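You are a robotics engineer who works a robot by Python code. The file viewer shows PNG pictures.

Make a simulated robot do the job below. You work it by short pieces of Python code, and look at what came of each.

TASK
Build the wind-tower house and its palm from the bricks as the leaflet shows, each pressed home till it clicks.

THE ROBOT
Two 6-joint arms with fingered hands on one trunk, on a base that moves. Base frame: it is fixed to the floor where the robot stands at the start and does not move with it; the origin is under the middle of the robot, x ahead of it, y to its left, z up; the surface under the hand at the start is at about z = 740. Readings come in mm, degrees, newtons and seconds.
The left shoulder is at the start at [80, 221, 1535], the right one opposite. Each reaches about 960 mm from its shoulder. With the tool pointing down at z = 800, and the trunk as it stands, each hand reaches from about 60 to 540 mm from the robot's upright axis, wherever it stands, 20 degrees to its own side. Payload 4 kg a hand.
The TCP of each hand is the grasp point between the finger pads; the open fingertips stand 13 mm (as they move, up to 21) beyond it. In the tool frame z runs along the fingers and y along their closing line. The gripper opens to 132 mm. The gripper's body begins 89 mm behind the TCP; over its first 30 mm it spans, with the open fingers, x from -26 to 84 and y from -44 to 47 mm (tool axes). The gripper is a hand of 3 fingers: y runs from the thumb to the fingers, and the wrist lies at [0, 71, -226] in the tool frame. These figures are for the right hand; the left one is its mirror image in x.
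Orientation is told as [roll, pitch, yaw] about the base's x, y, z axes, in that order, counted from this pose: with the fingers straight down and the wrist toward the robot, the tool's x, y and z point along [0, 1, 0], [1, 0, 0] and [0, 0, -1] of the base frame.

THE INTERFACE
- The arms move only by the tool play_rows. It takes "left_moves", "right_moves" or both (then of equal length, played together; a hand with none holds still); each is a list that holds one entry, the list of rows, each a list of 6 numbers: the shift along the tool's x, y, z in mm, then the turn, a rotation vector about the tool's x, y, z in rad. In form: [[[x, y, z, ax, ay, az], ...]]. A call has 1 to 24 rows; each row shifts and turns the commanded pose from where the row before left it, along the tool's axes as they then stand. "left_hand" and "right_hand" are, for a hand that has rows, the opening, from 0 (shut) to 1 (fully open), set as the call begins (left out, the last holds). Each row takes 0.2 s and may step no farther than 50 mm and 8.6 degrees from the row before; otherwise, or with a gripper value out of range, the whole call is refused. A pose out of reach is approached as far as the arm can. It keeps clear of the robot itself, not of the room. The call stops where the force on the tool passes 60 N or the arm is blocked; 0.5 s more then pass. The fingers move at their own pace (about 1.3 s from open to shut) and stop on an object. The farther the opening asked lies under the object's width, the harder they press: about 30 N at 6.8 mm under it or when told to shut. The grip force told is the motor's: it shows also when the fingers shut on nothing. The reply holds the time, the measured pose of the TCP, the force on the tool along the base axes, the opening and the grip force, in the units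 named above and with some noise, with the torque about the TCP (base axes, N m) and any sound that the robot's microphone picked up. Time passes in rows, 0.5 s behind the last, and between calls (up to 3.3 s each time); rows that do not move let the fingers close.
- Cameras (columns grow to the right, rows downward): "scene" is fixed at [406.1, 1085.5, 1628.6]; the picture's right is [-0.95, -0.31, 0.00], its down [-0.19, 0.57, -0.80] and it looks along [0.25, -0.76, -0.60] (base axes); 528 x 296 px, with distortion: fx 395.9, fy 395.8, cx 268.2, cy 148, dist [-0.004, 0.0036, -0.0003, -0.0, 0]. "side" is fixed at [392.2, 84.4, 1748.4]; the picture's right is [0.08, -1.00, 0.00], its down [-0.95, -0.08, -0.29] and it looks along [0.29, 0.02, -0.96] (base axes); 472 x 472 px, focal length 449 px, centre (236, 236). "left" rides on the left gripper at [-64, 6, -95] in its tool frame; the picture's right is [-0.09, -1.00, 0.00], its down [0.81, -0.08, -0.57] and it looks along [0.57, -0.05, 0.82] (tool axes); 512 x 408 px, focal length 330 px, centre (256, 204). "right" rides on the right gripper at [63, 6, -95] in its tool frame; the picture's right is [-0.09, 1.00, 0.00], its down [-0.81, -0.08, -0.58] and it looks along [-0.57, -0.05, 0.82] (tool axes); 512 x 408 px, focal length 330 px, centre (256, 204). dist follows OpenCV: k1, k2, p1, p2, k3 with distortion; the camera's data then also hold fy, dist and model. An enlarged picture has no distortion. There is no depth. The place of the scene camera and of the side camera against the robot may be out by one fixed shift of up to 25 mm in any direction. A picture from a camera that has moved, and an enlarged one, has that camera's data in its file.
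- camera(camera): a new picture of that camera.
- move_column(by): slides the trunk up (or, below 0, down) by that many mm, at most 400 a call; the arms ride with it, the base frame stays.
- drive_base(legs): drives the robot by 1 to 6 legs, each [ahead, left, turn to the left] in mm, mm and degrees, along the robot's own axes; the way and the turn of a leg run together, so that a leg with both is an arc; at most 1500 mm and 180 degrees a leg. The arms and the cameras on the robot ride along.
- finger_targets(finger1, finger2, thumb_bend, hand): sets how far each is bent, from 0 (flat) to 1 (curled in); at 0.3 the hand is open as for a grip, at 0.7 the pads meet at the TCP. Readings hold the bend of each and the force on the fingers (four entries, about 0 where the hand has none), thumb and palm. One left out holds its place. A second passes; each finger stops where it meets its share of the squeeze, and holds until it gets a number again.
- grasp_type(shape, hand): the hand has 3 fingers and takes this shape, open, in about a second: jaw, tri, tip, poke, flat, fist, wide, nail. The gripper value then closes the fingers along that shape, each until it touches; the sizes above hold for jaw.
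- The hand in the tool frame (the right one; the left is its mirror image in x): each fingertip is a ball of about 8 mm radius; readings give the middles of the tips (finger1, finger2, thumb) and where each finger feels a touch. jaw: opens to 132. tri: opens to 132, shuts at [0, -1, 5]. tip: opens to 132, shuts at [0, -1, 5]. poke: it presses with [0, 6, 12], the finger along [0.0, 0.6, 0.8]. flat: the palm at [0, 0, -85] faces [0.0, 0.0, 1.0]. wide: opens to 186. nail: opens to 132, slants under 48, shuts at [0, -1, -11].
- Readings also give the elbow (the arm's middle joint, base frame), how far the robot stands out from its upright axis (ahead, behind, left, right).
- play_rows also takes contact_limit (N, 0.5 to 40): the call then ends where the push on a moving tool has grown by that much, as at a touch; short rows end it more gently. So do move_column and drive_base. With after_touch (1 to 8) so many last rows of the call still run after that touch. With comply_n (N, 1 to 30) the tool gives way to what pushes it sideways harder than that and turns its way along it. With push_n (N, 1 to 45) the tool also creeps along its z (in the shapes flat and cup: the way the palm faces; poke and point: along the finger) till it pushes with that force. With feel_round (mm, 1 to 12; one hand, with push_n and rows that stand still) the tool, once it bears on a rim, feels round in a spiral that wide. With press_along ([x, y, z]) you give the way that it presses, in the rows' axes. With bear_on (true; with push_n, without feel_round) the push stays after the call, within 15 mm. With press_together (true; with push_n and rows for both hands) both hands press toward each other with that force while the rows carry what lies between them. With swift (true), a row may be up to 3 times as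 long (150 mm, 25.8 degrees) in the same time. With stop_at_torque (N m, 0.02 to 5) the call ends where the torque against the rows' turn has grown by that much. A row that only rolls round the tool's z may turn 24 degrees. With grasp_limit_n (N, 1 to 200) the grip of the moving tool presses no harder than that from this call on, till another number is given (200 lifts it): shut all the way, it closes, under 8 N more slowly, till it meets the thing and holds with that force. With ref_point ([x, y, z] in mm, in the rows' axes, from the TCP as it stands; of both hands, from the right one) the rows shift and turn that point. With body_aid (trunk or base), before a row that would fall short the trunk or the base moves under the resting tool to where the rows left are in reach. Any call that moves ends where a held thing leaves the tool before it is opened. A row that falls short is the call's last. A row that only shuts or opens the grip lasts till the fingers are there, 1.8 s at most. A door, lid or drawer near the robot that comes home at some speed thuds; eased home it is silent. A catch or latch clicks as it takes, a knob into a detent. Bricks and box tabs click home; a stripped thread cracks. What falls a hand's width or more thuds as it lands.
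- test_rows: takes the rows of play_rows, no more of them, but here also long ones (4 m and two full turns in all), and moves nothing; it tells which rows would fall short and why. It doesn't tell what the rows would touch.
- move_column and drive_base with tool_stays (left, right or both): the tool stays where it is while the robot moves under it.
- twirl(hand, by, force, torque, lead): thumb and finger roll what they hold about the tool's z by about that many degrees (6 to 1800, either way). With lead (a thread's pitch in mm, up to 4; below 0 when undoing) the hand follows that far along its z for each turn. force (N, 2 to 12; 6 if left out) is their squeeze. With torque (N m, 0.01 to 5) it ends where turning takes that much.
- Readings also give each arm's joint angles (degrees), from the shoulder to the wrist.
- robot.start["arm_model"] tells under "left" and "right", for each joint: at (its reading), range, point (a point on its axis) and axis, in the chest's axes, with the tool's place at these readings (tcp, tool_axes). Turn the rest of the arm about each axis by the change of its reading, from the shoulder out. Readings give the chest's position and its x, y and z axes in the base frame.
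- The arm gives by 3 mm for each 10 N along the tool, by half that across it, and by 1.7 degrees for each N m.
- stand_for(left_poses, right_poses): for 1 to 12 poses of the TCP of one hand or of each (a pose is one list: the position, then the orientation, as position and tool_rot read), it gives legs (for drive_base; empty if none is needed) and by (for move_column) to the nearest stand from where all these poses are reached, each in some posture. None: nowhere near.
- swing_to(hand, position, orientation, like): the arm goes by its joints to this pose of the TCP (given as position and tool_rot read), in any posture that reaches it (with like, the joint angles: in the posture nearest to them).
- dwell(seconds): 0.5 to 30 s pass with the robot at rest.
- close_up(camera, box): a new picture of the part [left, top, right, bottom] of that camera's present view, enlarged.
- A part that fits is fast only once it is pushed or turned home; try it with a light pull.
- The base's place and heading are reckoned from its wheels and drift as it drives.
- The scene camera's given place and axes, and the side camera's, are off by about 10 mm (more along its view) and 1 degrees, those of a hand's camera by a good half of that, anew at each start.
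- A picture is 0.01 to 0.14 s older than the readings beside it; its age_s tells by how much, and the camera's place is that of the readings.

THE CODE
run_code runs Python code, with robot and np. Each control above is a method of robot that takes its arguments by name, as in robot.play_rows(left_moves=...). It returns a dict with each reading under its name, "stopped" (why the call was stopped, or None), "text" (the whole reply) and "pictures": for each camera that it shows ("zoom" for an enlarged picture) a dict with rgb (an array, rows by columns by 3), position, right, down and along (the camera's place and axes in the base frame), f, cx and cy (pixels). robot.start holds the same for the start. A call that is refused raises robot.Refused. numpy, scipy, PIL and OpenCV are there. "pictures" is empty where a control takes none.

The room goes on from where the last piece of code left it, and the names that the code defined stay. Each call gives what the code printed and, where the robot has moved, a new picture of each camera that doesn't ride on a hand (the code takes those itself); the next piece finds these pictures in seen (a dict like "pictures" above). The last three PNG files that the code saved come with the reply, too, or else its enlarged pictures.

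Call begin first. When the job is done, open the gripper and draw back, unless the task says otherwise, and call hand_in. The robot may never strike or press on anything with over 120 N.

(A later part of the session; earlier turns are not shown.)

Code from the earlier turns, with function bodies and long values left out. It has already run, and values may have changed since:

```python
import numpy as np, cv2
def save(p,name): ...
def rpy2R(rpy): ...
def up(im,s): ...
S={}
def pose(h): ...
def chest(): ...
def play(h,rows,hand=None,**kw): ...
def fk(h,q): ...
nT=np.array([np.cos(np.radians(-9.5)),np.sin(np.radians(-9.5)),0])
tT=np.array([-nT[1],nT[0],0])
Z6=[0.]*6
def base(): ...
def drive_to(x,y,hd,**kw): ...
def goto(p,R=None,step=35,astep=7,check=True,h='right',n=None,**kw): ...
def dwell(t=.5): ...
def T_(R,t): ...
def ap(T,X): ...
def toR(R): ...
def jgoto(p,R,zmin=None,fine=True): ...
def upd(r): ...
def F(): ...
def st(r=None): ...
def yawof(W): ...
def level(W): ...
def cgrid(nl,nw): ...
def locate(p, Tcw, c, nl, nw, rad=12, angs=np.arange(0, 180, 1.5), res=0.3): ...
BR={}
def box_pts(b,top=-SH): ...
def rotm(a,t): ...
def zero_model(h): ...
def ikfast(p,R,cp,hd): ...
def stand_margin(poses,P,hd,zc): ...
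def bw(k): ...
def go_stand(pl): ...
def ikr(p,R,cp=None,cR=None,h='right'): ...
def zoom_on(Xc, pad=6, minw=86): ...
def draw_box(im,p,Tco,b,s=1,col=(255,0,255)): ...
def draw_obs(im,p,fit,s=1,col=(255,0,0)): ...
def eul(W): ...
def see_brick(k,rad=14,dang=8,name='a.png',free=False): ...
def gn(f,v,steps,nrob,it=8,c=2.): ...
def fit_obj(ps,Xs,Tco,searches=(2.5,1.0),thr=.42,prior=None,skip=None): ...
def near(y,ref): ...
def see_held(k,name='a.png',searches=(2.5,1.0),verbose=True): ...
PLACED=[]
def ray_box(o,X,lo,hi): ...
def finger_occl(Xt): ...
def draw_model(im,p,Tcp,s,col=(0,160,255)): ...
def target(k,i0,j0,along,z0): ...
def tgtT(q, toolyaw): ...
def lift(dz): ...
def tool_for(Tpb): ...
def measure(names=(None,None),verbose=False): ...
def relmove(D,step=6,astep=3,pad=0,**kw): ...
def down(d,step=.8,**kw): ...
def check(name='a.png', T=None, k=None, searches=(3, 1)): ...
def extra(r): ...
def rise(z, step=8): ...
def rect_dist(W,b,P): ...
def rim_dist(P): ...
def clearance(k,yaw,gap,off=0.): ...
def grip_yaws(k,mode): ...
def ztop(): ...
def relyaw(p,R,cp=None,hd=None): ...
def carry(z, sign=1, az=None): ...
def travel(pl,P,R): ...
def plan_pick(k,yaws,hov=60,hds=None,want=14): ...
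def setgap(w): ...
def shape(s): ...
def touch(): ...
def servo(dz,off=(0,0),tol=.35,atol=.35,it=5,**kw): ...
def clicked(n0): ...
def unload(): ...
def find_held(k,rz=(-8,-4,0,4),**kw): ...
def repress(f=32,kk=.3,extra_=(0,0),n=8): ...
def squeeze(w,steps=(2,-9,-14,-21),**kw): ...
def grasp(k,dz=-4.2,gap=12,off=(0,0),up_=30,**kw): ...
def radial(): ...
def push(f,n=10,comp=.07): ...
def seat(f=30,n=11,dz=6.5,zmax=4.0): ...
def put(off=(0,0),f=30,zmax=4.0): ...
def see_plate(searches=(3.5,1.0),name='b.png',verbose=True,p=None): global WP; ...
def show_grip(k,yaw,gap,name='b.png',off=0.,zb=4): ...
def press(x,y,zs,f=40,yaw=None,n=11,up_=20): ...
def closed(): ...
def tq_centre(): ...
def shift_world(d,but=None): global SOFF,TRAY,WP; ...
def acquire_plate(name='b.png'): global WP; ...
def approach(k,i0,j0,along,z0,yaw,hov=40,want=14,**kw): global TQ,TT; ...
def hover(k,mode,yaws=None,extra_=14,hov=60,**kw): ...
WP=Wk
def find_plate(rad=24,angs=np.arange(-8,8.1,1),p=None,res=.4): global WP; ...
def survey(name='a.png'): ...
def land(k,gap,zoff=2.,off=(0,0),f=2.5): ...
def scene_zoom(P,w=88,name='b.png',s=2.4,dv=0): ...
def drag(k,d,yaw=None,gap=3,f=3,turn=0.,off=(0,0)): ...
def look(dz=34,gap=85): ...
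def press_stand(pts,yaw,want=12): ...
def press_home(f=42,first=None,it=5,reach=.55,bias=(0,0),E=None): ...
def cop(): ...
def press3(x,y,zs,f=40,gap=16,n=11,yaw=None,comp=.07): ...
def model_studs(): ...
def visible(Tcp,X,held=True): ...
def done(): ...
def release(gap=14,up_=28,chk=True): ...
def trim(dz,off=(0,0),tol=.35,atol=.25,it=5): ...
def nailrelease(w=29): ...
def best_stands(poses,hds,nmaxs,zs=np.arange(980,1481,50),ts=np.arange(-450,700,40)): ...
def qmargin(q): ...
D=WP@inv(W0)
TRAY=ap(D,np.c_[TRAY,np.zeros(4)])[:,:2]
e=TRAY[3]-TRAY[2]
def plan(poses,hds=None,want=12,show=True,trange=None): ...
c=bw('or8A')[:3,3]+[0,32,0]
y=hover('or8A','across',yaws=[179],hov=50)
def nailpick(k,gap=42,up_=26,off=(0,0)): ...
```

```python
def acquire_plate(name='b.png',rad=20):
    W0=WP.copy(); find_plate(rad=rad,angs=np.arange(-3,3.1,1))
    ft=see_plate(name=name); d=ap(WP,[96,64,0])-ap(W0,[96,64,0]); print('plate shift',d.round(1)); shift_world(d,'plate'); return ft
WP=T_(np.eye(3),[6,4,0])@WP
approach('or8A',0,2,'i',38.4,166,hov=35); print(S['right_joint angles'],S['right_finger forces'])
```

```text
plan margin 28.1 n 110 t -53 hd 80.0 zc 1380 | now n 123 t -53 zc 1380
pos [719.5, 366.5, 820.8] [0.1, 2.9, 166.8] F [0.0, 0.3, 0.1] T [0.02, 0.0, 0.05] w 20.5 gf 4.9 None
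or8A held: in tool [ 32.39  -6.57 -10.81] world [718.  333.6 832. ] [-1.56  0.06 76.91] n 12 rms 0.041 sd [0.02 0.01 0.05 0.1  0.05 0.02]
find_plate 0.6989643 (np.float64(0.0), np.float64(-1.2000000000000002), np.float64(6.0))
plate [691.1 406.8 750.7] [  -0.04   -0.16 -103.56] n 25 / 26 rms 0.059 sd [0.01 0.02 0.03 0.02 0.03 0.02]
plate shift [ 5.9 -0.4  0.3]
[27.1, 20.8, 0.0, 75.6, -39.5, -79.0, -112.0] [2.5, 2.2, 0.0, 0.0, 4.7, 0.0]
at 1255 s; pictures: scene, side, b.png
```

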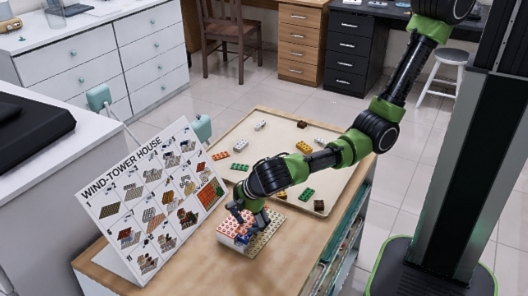

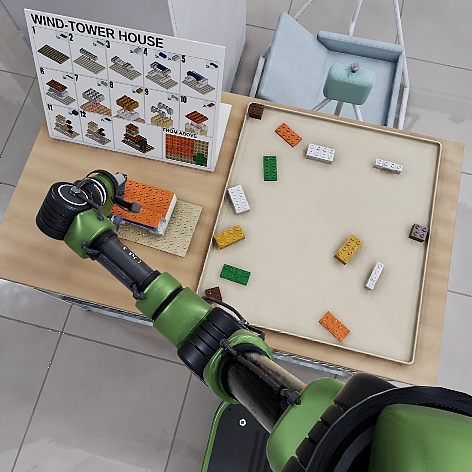

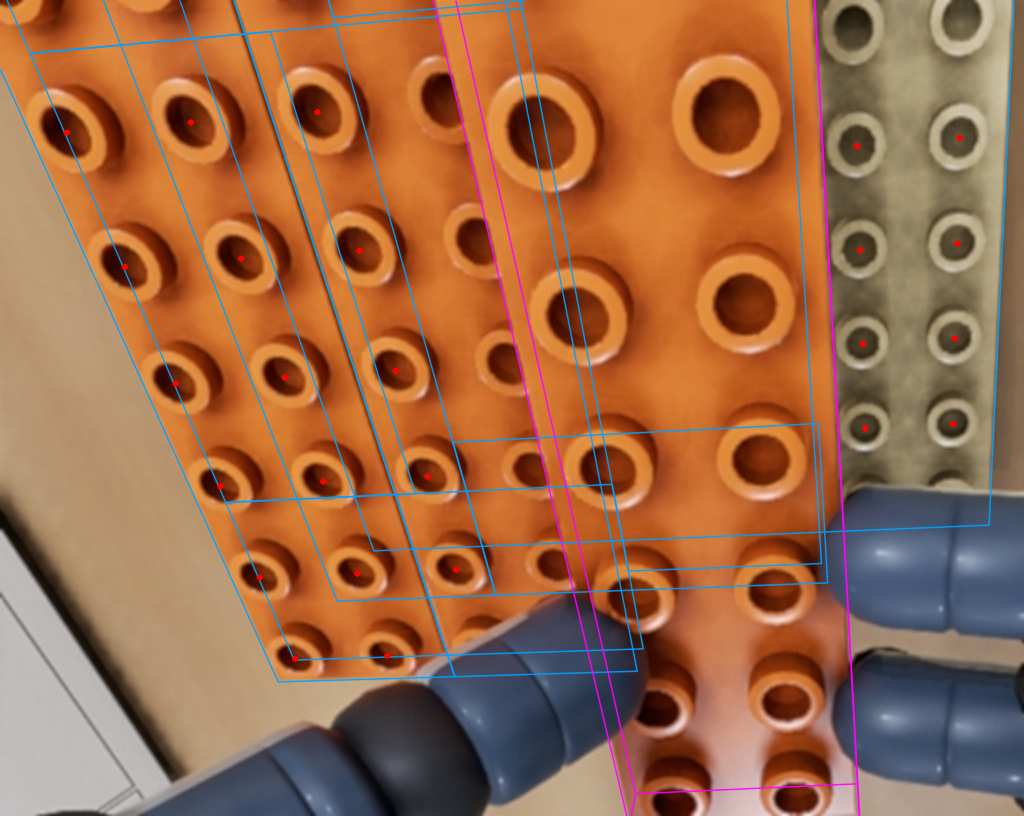

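```python
servo(18,off=(0,-.4),tol=1,it=2)
servo(12.5,off=(0,-.4),tol=.4,atol=.25,it=7)
measure()
```

```text
err ijz [ 1.06 -4.75 36.28] rot [1.64 0.12 0.46] | n 12 25 rms 0.04 0.07 inhand [ 32.4  -6.6 -10.8]
err ijz [ 0.06  0.14 18.23] rot [ 0.11  0.47 -0.03] | n 12 19 rms 0.04 0.08 inhand [ 32.4  -6.6 -10.8]
err ijz [ 0.06  0.14 18.23] rot [ 0.13  0.47 -0.03] | n 12 19 rms 0.05 0.08 inhand [ 32.4  -6.6 -10.8]
err ijz [-0.46 -0.82 12.47] rot [-0.11 -0.25 -0.03] | n 12 22 rms 0.04 0.06 inhand [ 32.4  -6.6 -10.8]
err ijz [-0.13 -0.51 11.97] rot [-1.25  0.17 -0.08] | n 12 22 rms 0.05 0.07 inhand [ 32.4  -6.8 -10.4]
err ijz [ 0.53 -0.03 12.84] rot [-0.45  0.33 -0.1 ] | n 12 19 rms 0.03 0.05 inhand [ 32.5  -6.8 -10.4]
err ijz [ 0.48 -1.02 12.16] rot [0.28 0.1  0.37] | n 12 22 rms 0.04 0.08 inhand [ 32.5  -6.8 -10.3]
err ijz [-0.34 -0.75 12.8 ] rot [ 0.2   0.08 -0.1 ] | n 12 18 rms 0.04 0.06 inhand [ 32.5  -6.8 -10.4]
err ijz [-0.45 -1.09 12.  ] rot [-0.14 -0.18 -0.11] | n 12 23 rms 0.04 0.08 inhand [ 32.5  -6.8 -10.3]
err ijz [-0.27  0.05 12.61] rot [ 0.1  -0.03 -0.12] | n 12 19 rms 0.04 0.06 inhand [ 32.5  -6.8 -10.3]
err ijz [-0.27  0.05 12.61] rot [ 0.12 -0.02 -0.12] | n 12 19 rms 0.04 0.06 inhand [ 32.5  -6.8 -10.3]
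at 1262 s; pictures: scene, side, 1338_zoom.png, 1341_zoom.png, 1343_zoom.png
```

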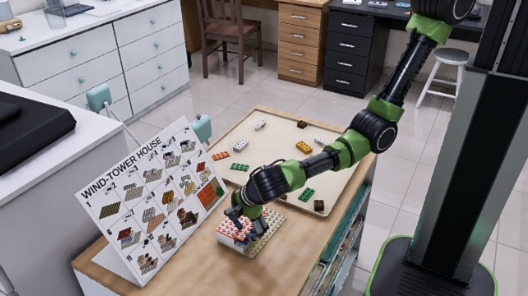

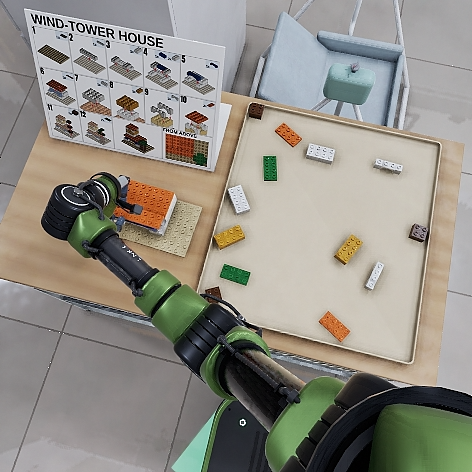

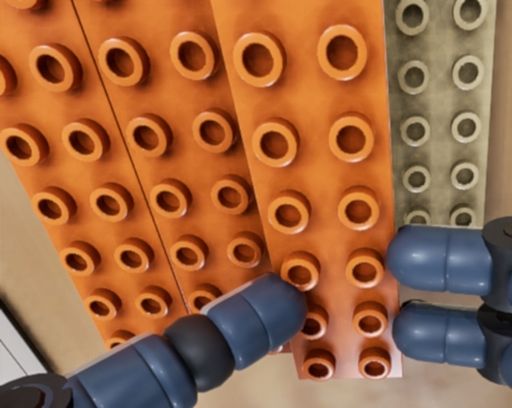

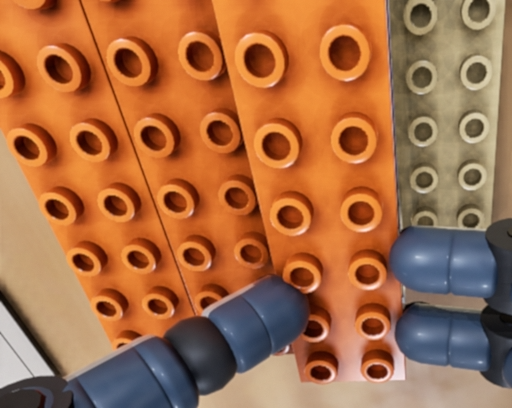

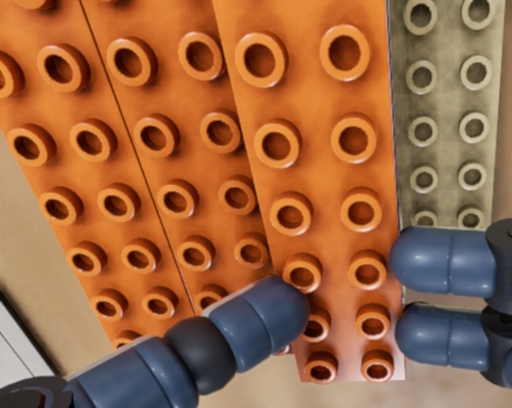

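```python
import inspect
r=down(10,step=.7,contact_limit=2.)
print(r['stopped'] if isinstance(r,dict) else r)
measure()
```

```text
stopped in row 13 (right hand): the force on the tool changed by as much as was asked; the commanded pose now lies on the row's line, as far along as the tool got
err ijz [ 0.5  -0.    5.53] rot [ 0.37  0.02 -0.06] | n 12 21 rms 0.06 0.08 inhand [ 32.5  -6.7 -10.3]
at 1265 s; pictures: scene, side, 1347_zoom.png
```

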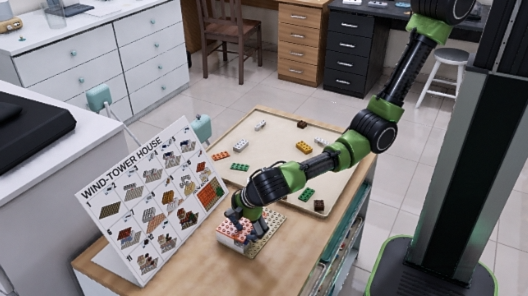

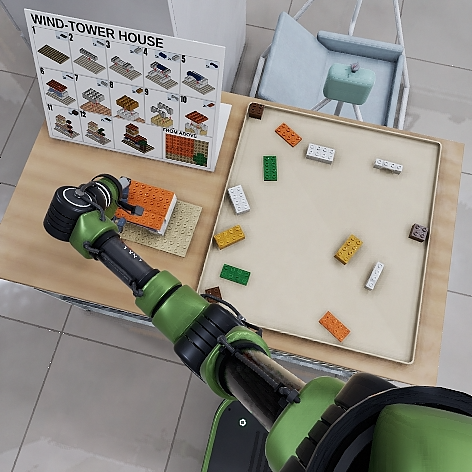

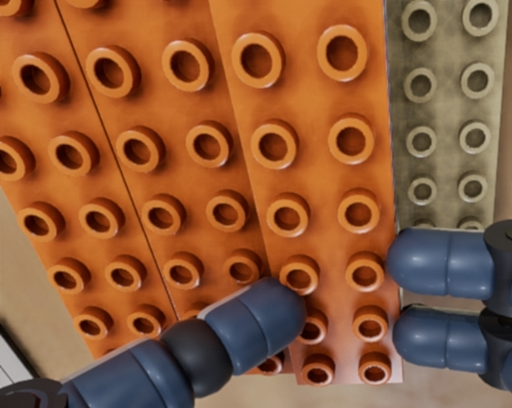

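```python
trim(6.0,(0,-.25),it=6)
```

```text
err ijz [0.51 0.   5.51] rot [ 0.39  0.01 -0.06] | n 12 21 rms 0.06 0.07 inhand [ 32.5  -6.7 -10.3]
err ijz [-0.26  0.5   6.26] rot [ 0.18  0.06 -0.08] | n 12 22 rms 0.05 0.08 inhand [ 32.5  -6.7 -10.3]
err ijz [ 0.17 -0.22  6.08] rot [0.15 0.04 0.33] | n 12 21 rms 0.05 0.07 inhand [ 32.5  -6.7 -10.3]
err ijz [-0.19 -0.13  5.91] rot [ 0.09 -0.04  0.01] | n 12 21 rms 0.05 0.09 inhand [ 32.5  -6.7 -10.3]
at 1266 s; pictures: scene, side, 1353_zoom.png, 1356_zoom.png, 1359_zoom.png
```

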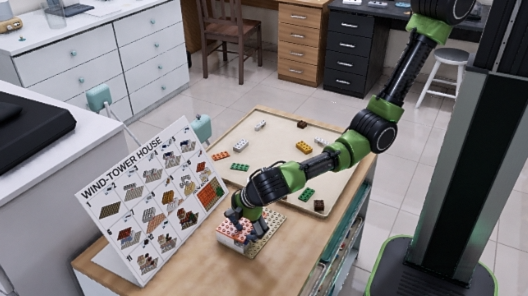

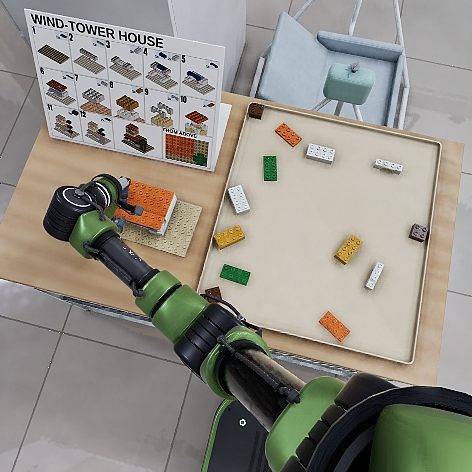

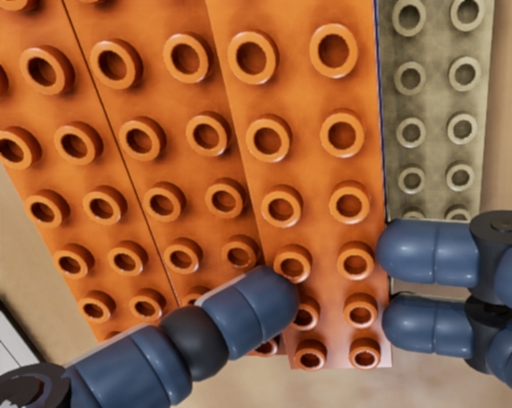

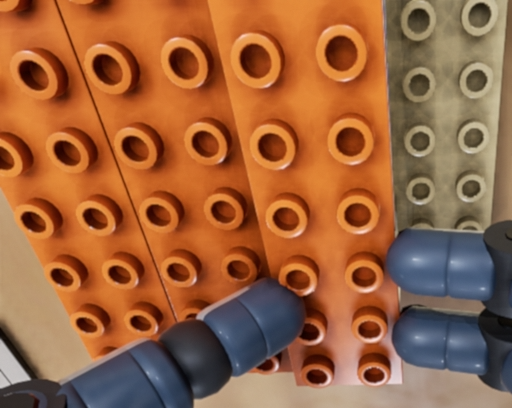

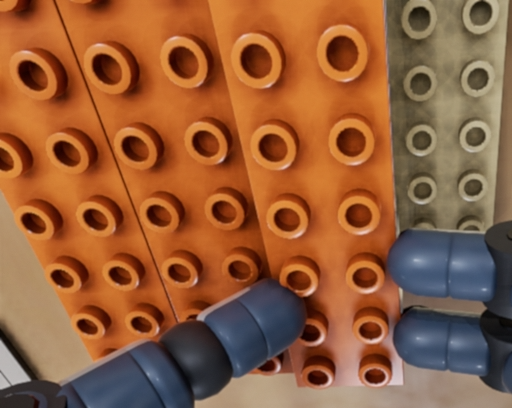

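```python
nailrelease()
```

```text
pos [724.6, 365.6, 790.3] [0.8, 2.8, 166.3] F [-0.8, 0.5, 0.8] T [0.0, -0.04, 0.0] w 29.4 gf 0.1 None
pos [724.4, 365.1, 796.0] [0.8, 2.8, 166.2] F [0.2, -0.2, 0.1] T [-0.02, 0.0, -0.02] w 28.4 gf 0.0 None
CHECK or8A ijz [ 0.09 -0.04  3.67] rot [ 0.33  0.27 -0.04] | n 12 30 rms 0.03 0.06 plate [695.5 407.4 750.3] -104.68
at 1273 s; pictures: scene, side, a.png
```

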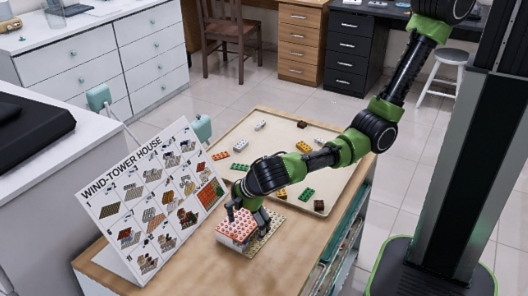

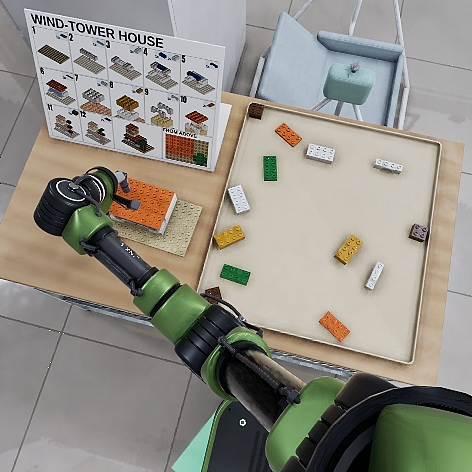

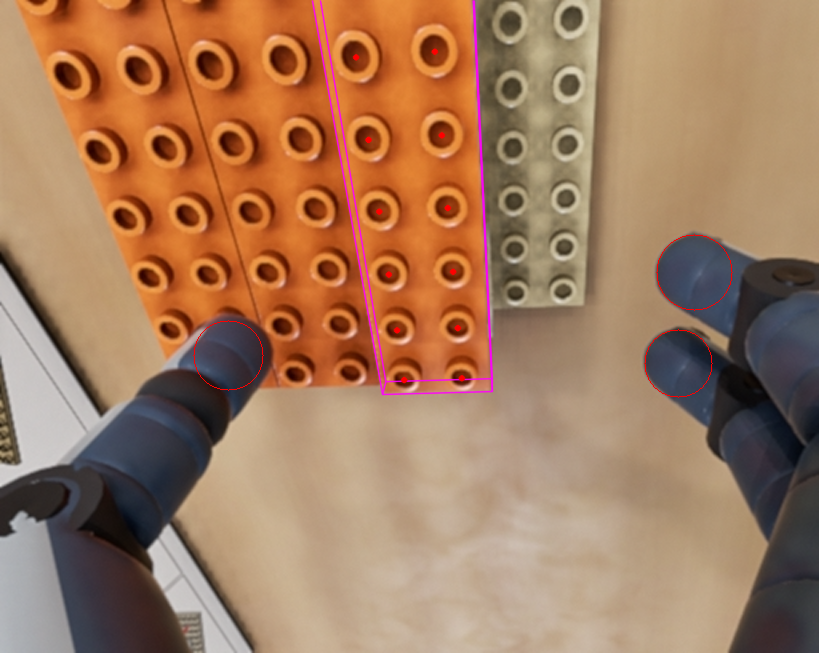

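```python
for q in PLACED: print({k:(v if not isinstance(v,np.ndarray) else None) for k,v in q.items() if k not in ('T',)})
x,y,z=tq_centre(); print(x,y,z, yawof(WP))
press_stand([(x,y,z)],yawof(WP)+180)
st()
```

```text
{'k': 'w8', 'i0': 0, 'j0': 6, 'ni': 8, 'nj': 2, 'z0': 0.0, 'h': 19.2, 'along': 'i'}
{'k': 'w4', 'i0': 0, 'j0': 2, 'ni': 2, 'nj': 4, 'z0': 0.0, 'h': 19.2, 'along': 'j'}
{'k': 'w6', 'i0': 6, 'j0': 2, 'ni': 2, 'nj': 4, 'z0': 0.0, 'h': 19.2, 'along': 'j'}
{'k': 'w5', 'i0': 0, 'j0': 4, 'ni': 2, 'nj': 4, 'z0': 19.2, 'h': 19.2, 'along': 'j'}
{'k': 'blue', 'i0': 2, 'j0': 6, 'ni': 4, 'nj': 2, 'z0': 19.2, 'h': 19.2, 'along': 'i'}
{'k': 'w3', 'i0': 6, 'j0': 4, 'ni': 2, 'nj': 4, 'z0': 19.2, 'h': 19.2, 'along': 'j'}
{'k': 'barch', 'i0': 1, 'j0': 2, 'ni': 6, 'nj': 2, 'z0': 19.2, 'h': 19.2, 'along': 'i'}
{'k': 'or8C', 'i0': 0, 'j0': 6, 'ni': 8, 'nj': 2, 'z0': 38.4, 'h': 6.4, 'along': 'i'}
{'k': 'or8B', 'i0': 0, 'j0': 4, 'ni': 8, 'nj': 2, 'z0': 38.4, 'h': 6.4, 'along': 'i'}
64 48 44.8 -104.67922429378484
plan margin 12.6 n 61 t 230 hd 80.4 zc 1530 | now n 108 t -57 zc 1381
find_plate 0.66482425 (np.float64(0.0), np.float64(-1.6), np.float64(-0.4))
plate [695.3 408.9 749.9] [  -0.17    0.03 -104.63] n 62 / 62 rms 0.078 sd [0.01 0.01 0.03 0.02 0.01 0.01]
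plate shift [-0.1  1.6 -0.4]
pos [724.5, 334.0, 839.3] [0.0, 0.2, 75.3] F [0.1, 0.3, 0.3] T [-0.03, -0.01, 0.03] w 85.5 gf 0.1
at 1287 s; pictures: scene, side, 1378_zoom.png
```

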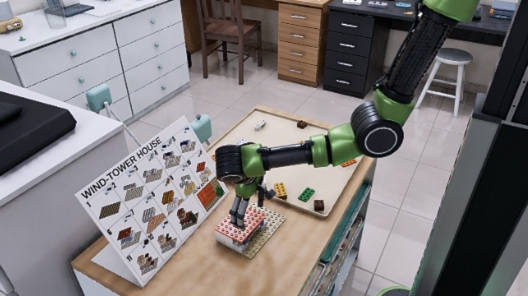

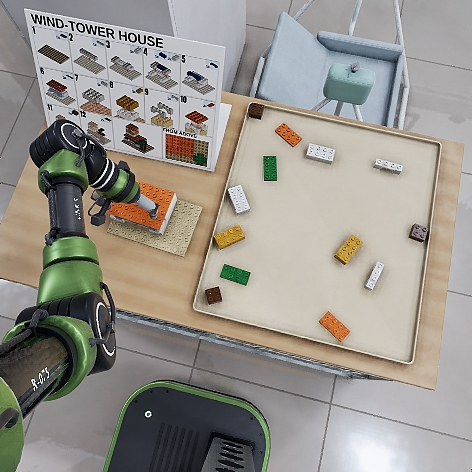

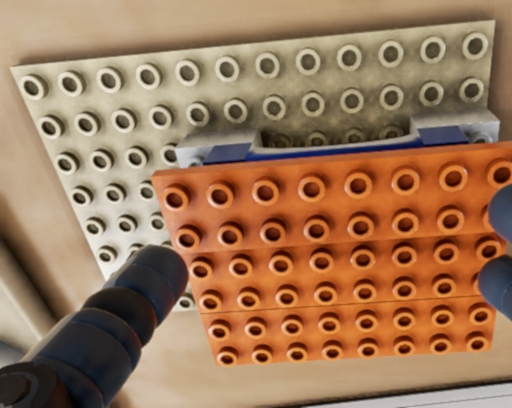

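```python
h=press3(x,y+1.5,z+3.5,42,gap=16); print(h); look()
```

```text
>> heard: click
press 64 49.5 z 811.7 -> 805.2 F [-2.1, -0.4, 41.3] CoP ij [-5.1 -4.1] [[12.2, 13.7, 4.7], [-12.2, 13.4, 4.4], [0.7, -16.0, 4.5]] None
['heard: click']
CHECK or8A ijz [ 0.03  0.04 -0.03] rot [0.29 0.2  0.12] | n 13 46 rms 0.09 0.07 plate [704.4 414.7 750.2] -107.38
at 1302 s; pictures: scene, side, a.png
```

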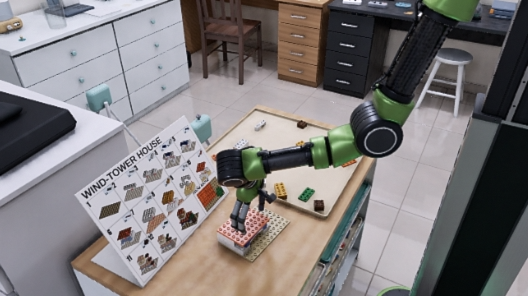

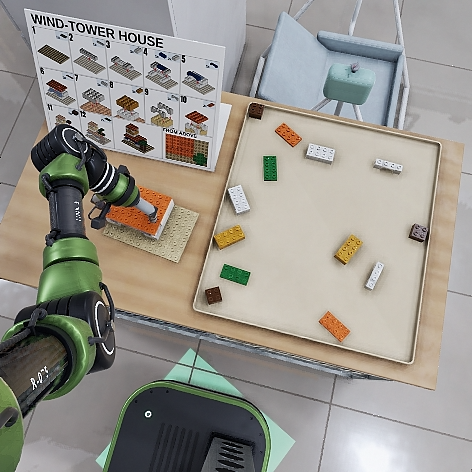

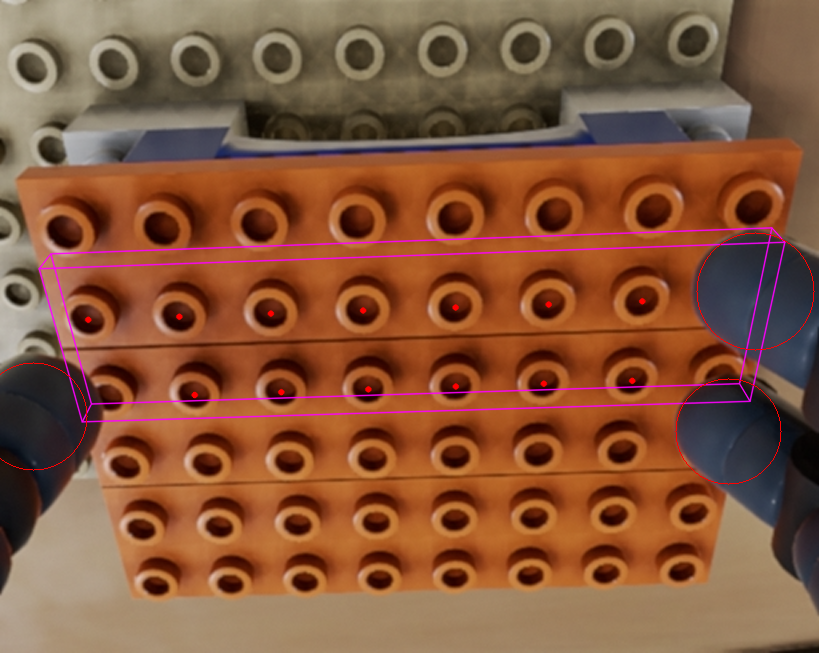

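```python
down(-22,step=8)
acquire_plate(rad=24)
check(); done(); survey('c.png')
print(ap(WP,[96,64,0]),yawof(WP))
```

```text
find_plate 0.66435945 (np.float64(0.0), np.float64(2.0), np.float64(-16.400000000000002))
plate [688.2 417.7 749.7] [  -0.1     0.02 -107.38] n 66 / 66 rms 0.085 sd [0.01 0.01 0.03 0.02 0.01 0.01]
plate shift [-16.1   3.   -0.5]
CHECK or8A ijz [ 0.07 -0.05 -0.06] rot [-0.09  0.14  0.02] | n 16 66 rms 0.02 0.09 plate [688.3 417.7 749.7] -107.37
placed ['w8', 'w4', 'w6', 'w5', 'blue', 'w3', 'barch', 'or8C', 'or8B', 'or8A']
base n 37 rms 0.036 [0.01 0.01 0.05 0.02 0.02 0.  ] | all n 81 rms 0.080
  or8C    ijz [-0.05  0.03  0.13] rot [ 0.16 -0.05  0.01] n 15 sd z 0.03
  or8B    ijz [-0.07  0.04  0.15] rot [ 0.16 -0.07  0.01] n 14 sd z 0.03
  or8A    ijz [0.03 0.02 0.05] rot [0.05 0.1  0.  ] n 15 sd z 0.02
[720.67469736 307.01133539 749.72393566] -107.37462294150079
at 1303 s; pictures: scene, side, b.png, a.png, c.png
```

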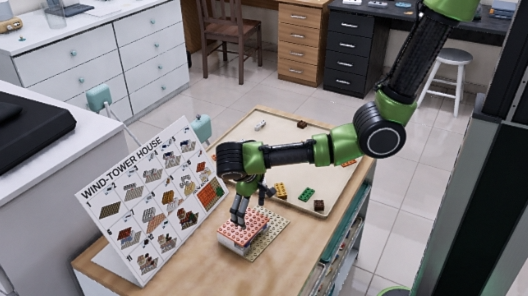

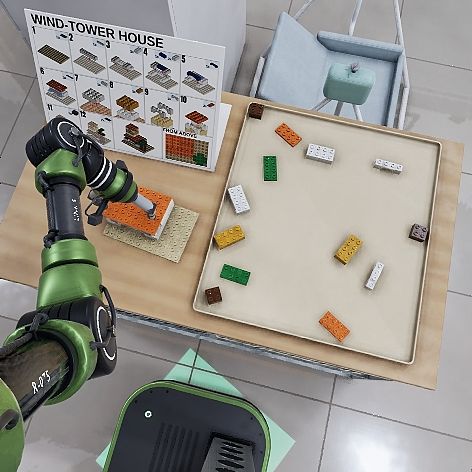

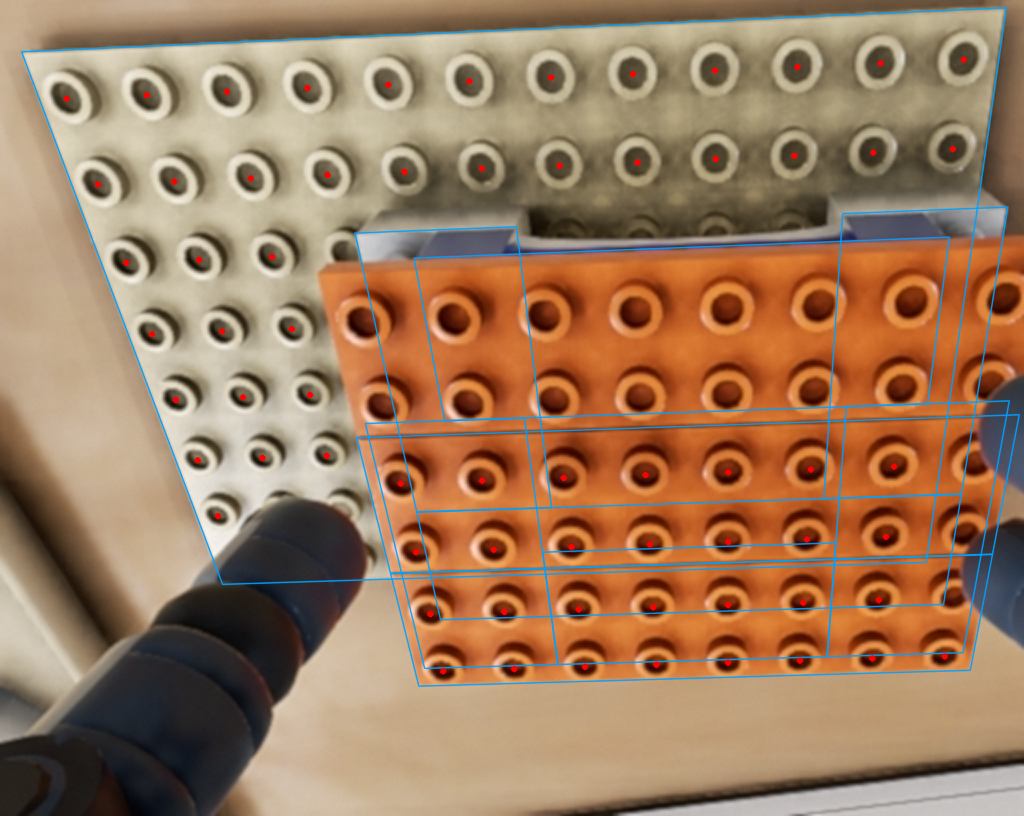

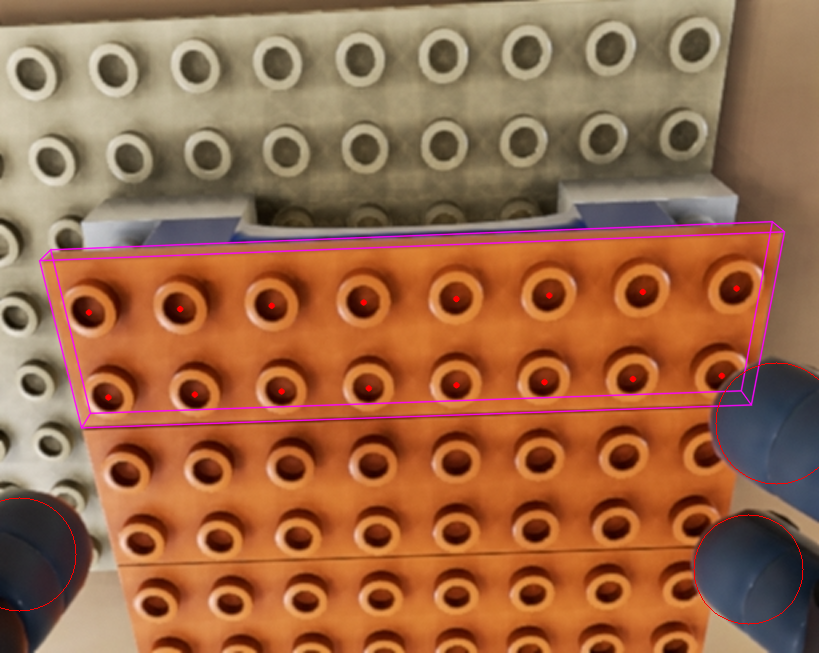

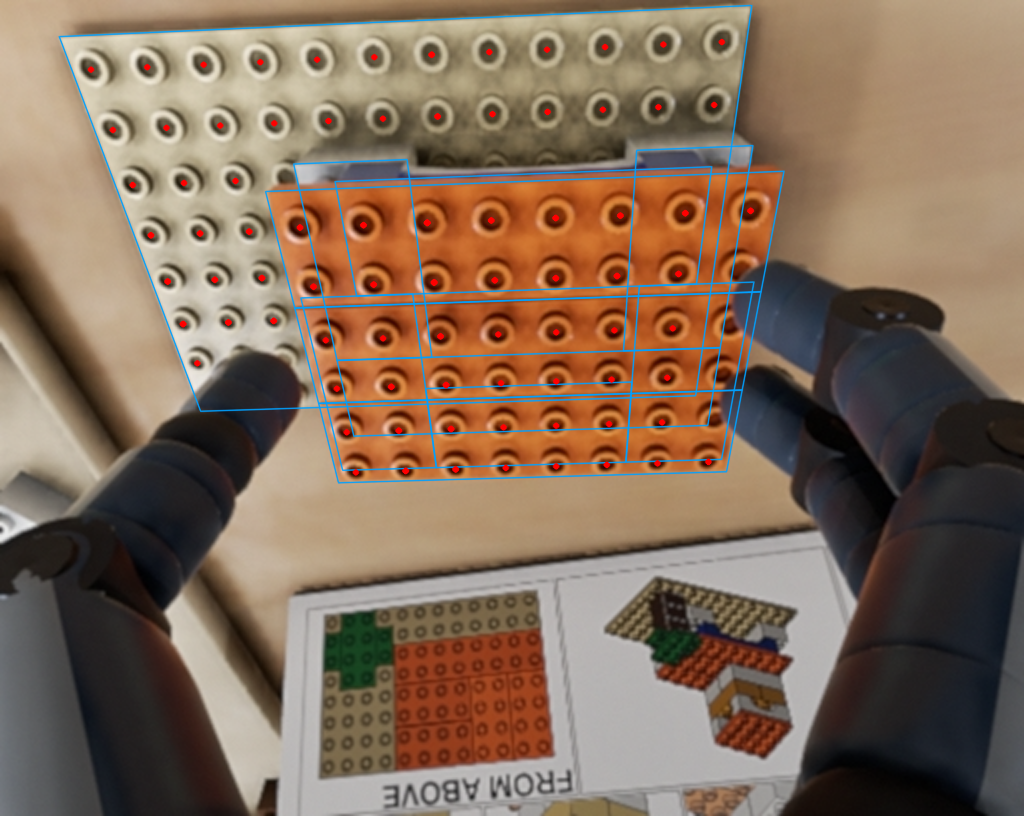

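```python
a=robot.start['pictures']['side']['rgb']; b=seen['side']['rgb']
save(np.hstack([up(a[130:300,70:240],4),up(b[130:300,70:240],4)]),'a.png')
```

```text
at 1303 s; pictures: a.png
```

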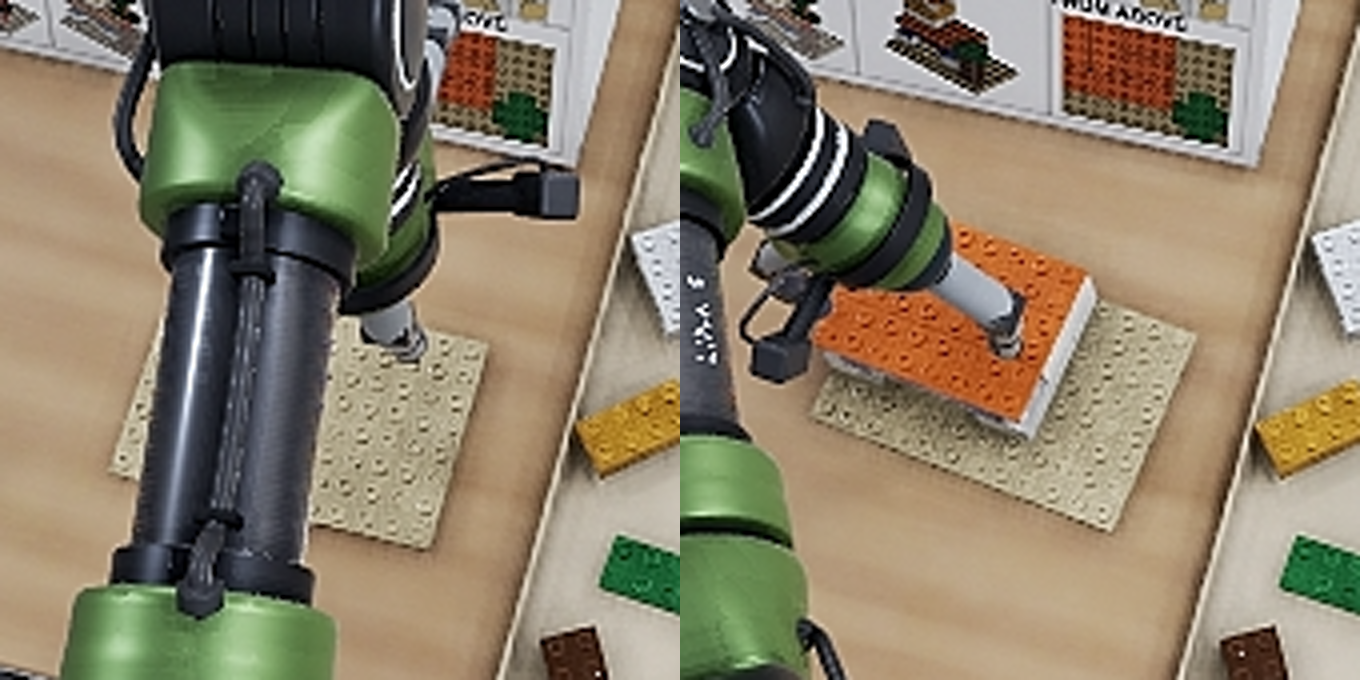

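```python
shift_world(np.array([16.1,-3.,0]),'plate')
print([(y,clearance('w1',y,44)) for y in grip_yaws('w1','across')],[(y,clearance('w1',y,76)) for y in grip_yaws('w1','ends')])
y=hover('w1','across'); print(y, clearance('w1',y,44))
```

```text
[(np.float64(-9.075883142777684), (31.17504822842782, 'or4A')), (np.float64(170.92411685722232), (43.15988406081148, 'or4A'))] [(np.float64(80.92411685722232), (6.440937475558371, 'or4A')), (np.float64(260.9241168572223), (12.440937475558258, 'or4A'))]
 yaw -9 margin -20.1 n 116 t -10 hd 79.8 zc 1280
 yaw 171 margin 14.2 n 116 t -290 hd 79.8 zc 1330
pos [925.2, -84.9, 828.3] [0.2, 0.0, 170.9] F [-0.2, 0.3, 0.5] T [-0.01, -0.02, -0.01] w 86.2 gf 0.0 
w1 seen [922.4 -94.1 768.2] [ 0.01  0.04 77.67] n 8 rms 0.015 score 0.65
drift [ -0.5 -10.4   0.5] SOFF [ -9.5 -33.1   0. ]
170.92411685722232 (43.15988406081158, 'or4A')
at 1320 s; pictures: scene, side, a.png
```

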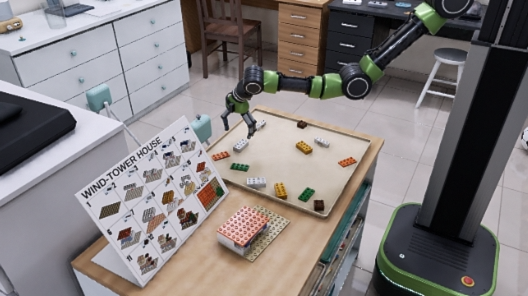

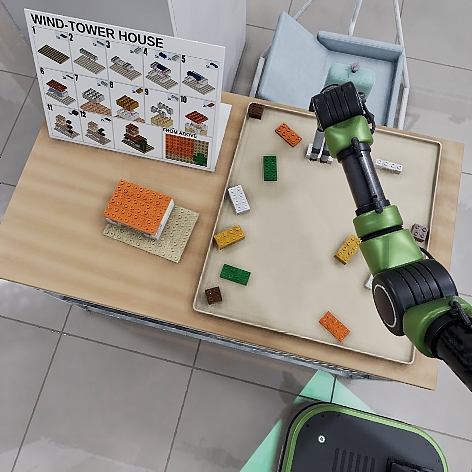

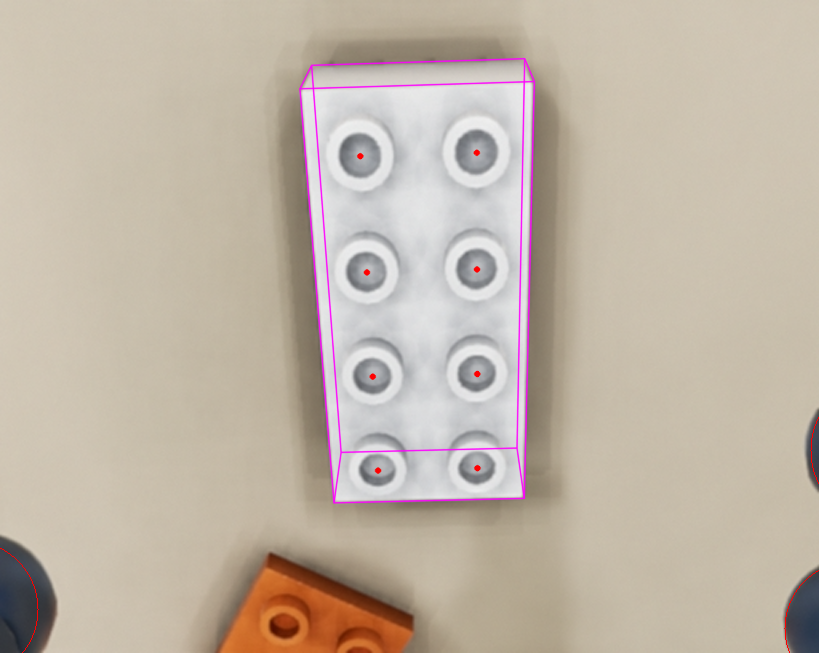

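```python
grasp('w1',dz=-4.5,gap=12,steps=(2,-9,-14,-21))
approach('w1',0,6,'i',44.8,yawof(WP)+270)
measure()
```

```text
w1 seen [921.2 -93.4 767.1] [ 0.04 -0.03 77.56] n 8 rms 0.024 score 0.67
w1 seen [921.5 -94.3 767.7] [ 0.08 -0.06 77.61] n 8 rms 0.026 score 0.66
w1 seen [922.3 -94.5 767.8] [ 0.14 -0.1  77.59] n 8 rms 0.024 score 0.66
before closing [-0.6 -0.1 -4.8]
  ask 34 w 32.9 gf 0.1 Fz -0.3 [[12.2, 25.4, 6.1], [-11.9, 25.2, 5.6], [0.2, -25.9, 4.2]]
  ask 23 w 30.3 gf 30.3 Fz 0.1 [[12.1, 22.1, 5.2], [-12.3, 21.9, 4.9], [0.0, -19.4, 1.4]]
  ask 18 w 30.3 gf 30.0 Fz 0.0 [[12.1, 22.1, 5.2], [-12.3, 21.9, 4.9], [0.0, -19.4, 1.4]]
  ask 11 w 30.3 gf 29.8 Fz -0.4 [[12.1, 22.1, 5.2], [-12.3, 21.9, 4.9], [0.0, -19.4, 1.4]]
w1 held: in tool [-0.07  1.56 -6.07] world [920.8 -94.2 769. ] [-2.29 -0.27 77.35] n 8 rms 0.050 sd [0.05 0.01 0.07 0.09 0.07 0.02]
pos [922.1, -93.0, 791.7] [-0.1, -0.2, 167.5] F [0.2, 0.9, -0.1] T [0.0, 0.01, -0.01] w 30.3 gf 30.4 None
w1 held: in tool [-0.02  1.54 -6.15] world [920.6 -92.7 797.9] [-2.34 -0.31 77.32] n 8 rms 0.032 sd [0.05 0.01 0.07 0.09 0.07 0.02]
plan margin 14.9 n 114 t -130 hd 79.0 zc 1330 | now n 114 t -295 zc 1330
Traceback (most recent call last):
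  File "code132", line 2, in <module>
    approach('w1',0,6,'i',44.8,yawof(WP)+270)
    ~~~~~~~~^^^^^^^^^^^^^^^^^^^^^^^^^^^^^^^^^
  File "code83", line 25, in approach
    r=travel(pl,*tool_for(lift(hov)@TT)); st(r)
  File "code58", line 31, in travel
    r=jgoto(P,R,zmin=min(P[2],pose('right')[0][2])-12); dwell(); return r
  File "code21", line 21, in jgoto
    if min(zs)<zmin: raise Exception(f'path sinks to {min(zs)}')
                     ^^^^^^^^^^^^^^^^^^^^^^^^^^^^^^^^^^^^^^^^^^^
Exception: path sinks to 834.2796664789631
at 1338 s; pictures: scene, side, a.png
```

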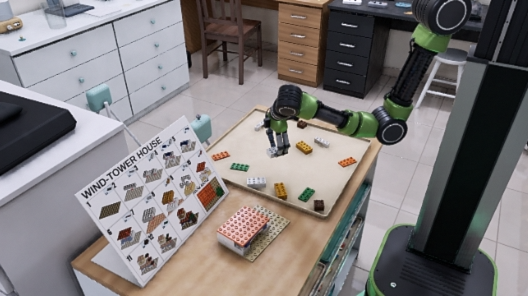

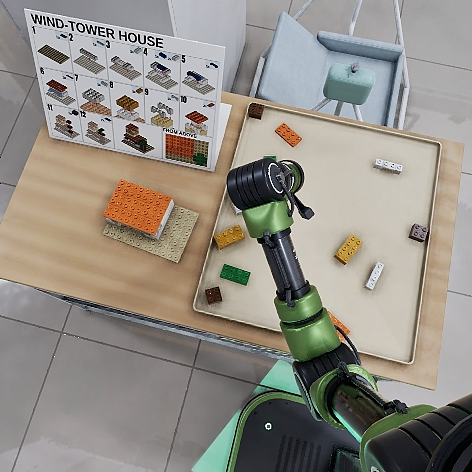

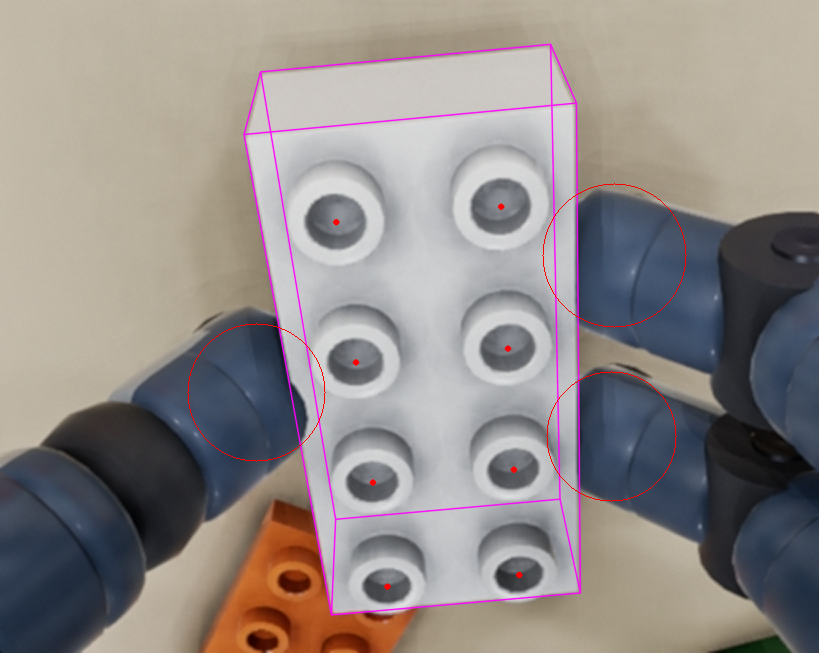

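```python
st()
```

```text
pos [746.3, 13.5, 849.1] [0.3, 0.1, 136.5] F [-0.3, -0.5, -0.5] T [0.01, -0.01, -0.04] w 29.8 gf 29.1
at 1338 s; pictures: none, as the robot has not moved
```

```python
def jsafe(P,R,zmin,depth=0):
    R=toR(R); q,e=ikr(P,R)
    if e>1: raise Exception(f'no ik {e} {q}')
    q0=np.array(S['right_joint angles'])
    zs=[fk('right',q0+(q-q0)*s)[0][2] for s in np.linspace(0,1,15)]
    if min(zs)>=zmin or depth>=2: return jgoto(P,R,zmin=zmin,fine=(depth==0))
    pm,Rm=fk('right',(q0+q)/2)[:2]; pm=np.r_[pm[:2],(zs[0]+zs[-1])/2]
    Rm=rpy2R([0,0,np.degrees(np.arctan2(Rm[1,1],Rm[0,1]))])
    jsafe(pm,Rm,zmin,depth+1); r=jsafe(P,R,zmin,depth+1)
    if depth==0 and not r['stopped']: r=goto(P,R,check=False)
    return r
def travel(pl,P,R):
    m,n,t,hd,zc=pl; b=base(); Pb=n*nT+t*tT; dz=zc-S['chest position'][2]
    zs=ztop()+55
    drive=np.hypot(*(Pb[:2]-b[:2]))>8 or abs(hd-b[2])>1.5
    sign=np.sign(relyaw(P,R,np.r_[Pb[:2],zc],hd)); cur=-np.sign(S['right_joint angles'][6])
    p0,R0_=pose('right')
    if p0[2]<zs-10:
        for z in np.arange(zs,p0[2],-10):
            if qmargin(ikfast(np.r_[p0[:2],z],R0_,chest()[0],b[2]))>0: goto(np.r_[p0[:2],z],step=20,check=False); break
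    if dz>8: upd(robot.move_column(by=float(dz))); zs=max(zs,pose('right')[0][2]-30)
    z=zs+max(-dz,0)
    if drive or dz<-8 or sign!=cur:
        carry(z,cur)
        if sign!=cur: carry(z,sign)
    if drive: drive_to(Pb[0],Pb[1],hd)
    if dz<-8: upd(robot.move_column(by=float(dz)))
    P=np.array(P,float); P1=P.copy()
    if P[2]<zs-8:      # arrive high, then go straight down
        for zz in np.arange(zs,P[2],-10):
            if qmargin(ikfast(np.r_[P[:2],zz],toR(R),chest()[0],base()[2]))>1: P1[2]=zz; break
    r=jsafe(P1,R,min(P1[2],pose('right')[0][2])-12)
    if P1[2]>P[2] and not r['stopped']: r=goto(P,R,step=15,check=False)
    dwell(); return r
print(ztop(), np.degrees(np.arctan2(pose('right')[1][1,1],pose('right')[1][0,1])), S['right_tool_rot'])
approach('w1',0,6,'i',44.8,yawof(WP)+270)
measure()
```

```text
794.5239356643725 136.5 [0.3, 0.1, 136.5]
plan margin 14.3 n 115 t -134 hd 79.2 zc 1330 | now n 115 t -134 zc 1330
pos [787.5, 343.3, 846.7] [0.1, -2.4, 162.9] F [-0.2, 0.1, 0.4] T [0.02, -0.02, 0.01] w 29.5 gf 29.6 None
w1 held: in tool [ 0.19  0.81 -5.97] world [786.9 343.3 852.7] [ 0.7  -1.61 72.46] n 8 rms 0.042 sd [0.05 0.01 0.07 0.1  0.07 0.02]
find_plate 0.6467924 (np.float64(0.0), np.float64(-1.2000000000000002), np.float64(6.0))
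plate [694.4 406.7 749.5] [   0.15   -0.12 -107.74] n 13 / 17 rms 0.074 sd [0.08 0.08 0.1  0.09 0.09 0.02]
plate shift [ 5.9 -0.8 -0.2]
err ijz [ 0.42 -4.28 38.8 ] rot [-0.85  1.79  0.18] | n 8 13 rms 0.03 0.07 inhand [ 0.2  0.8 -6. ]
at 1345 s; pictures: scene, side, b.png
```

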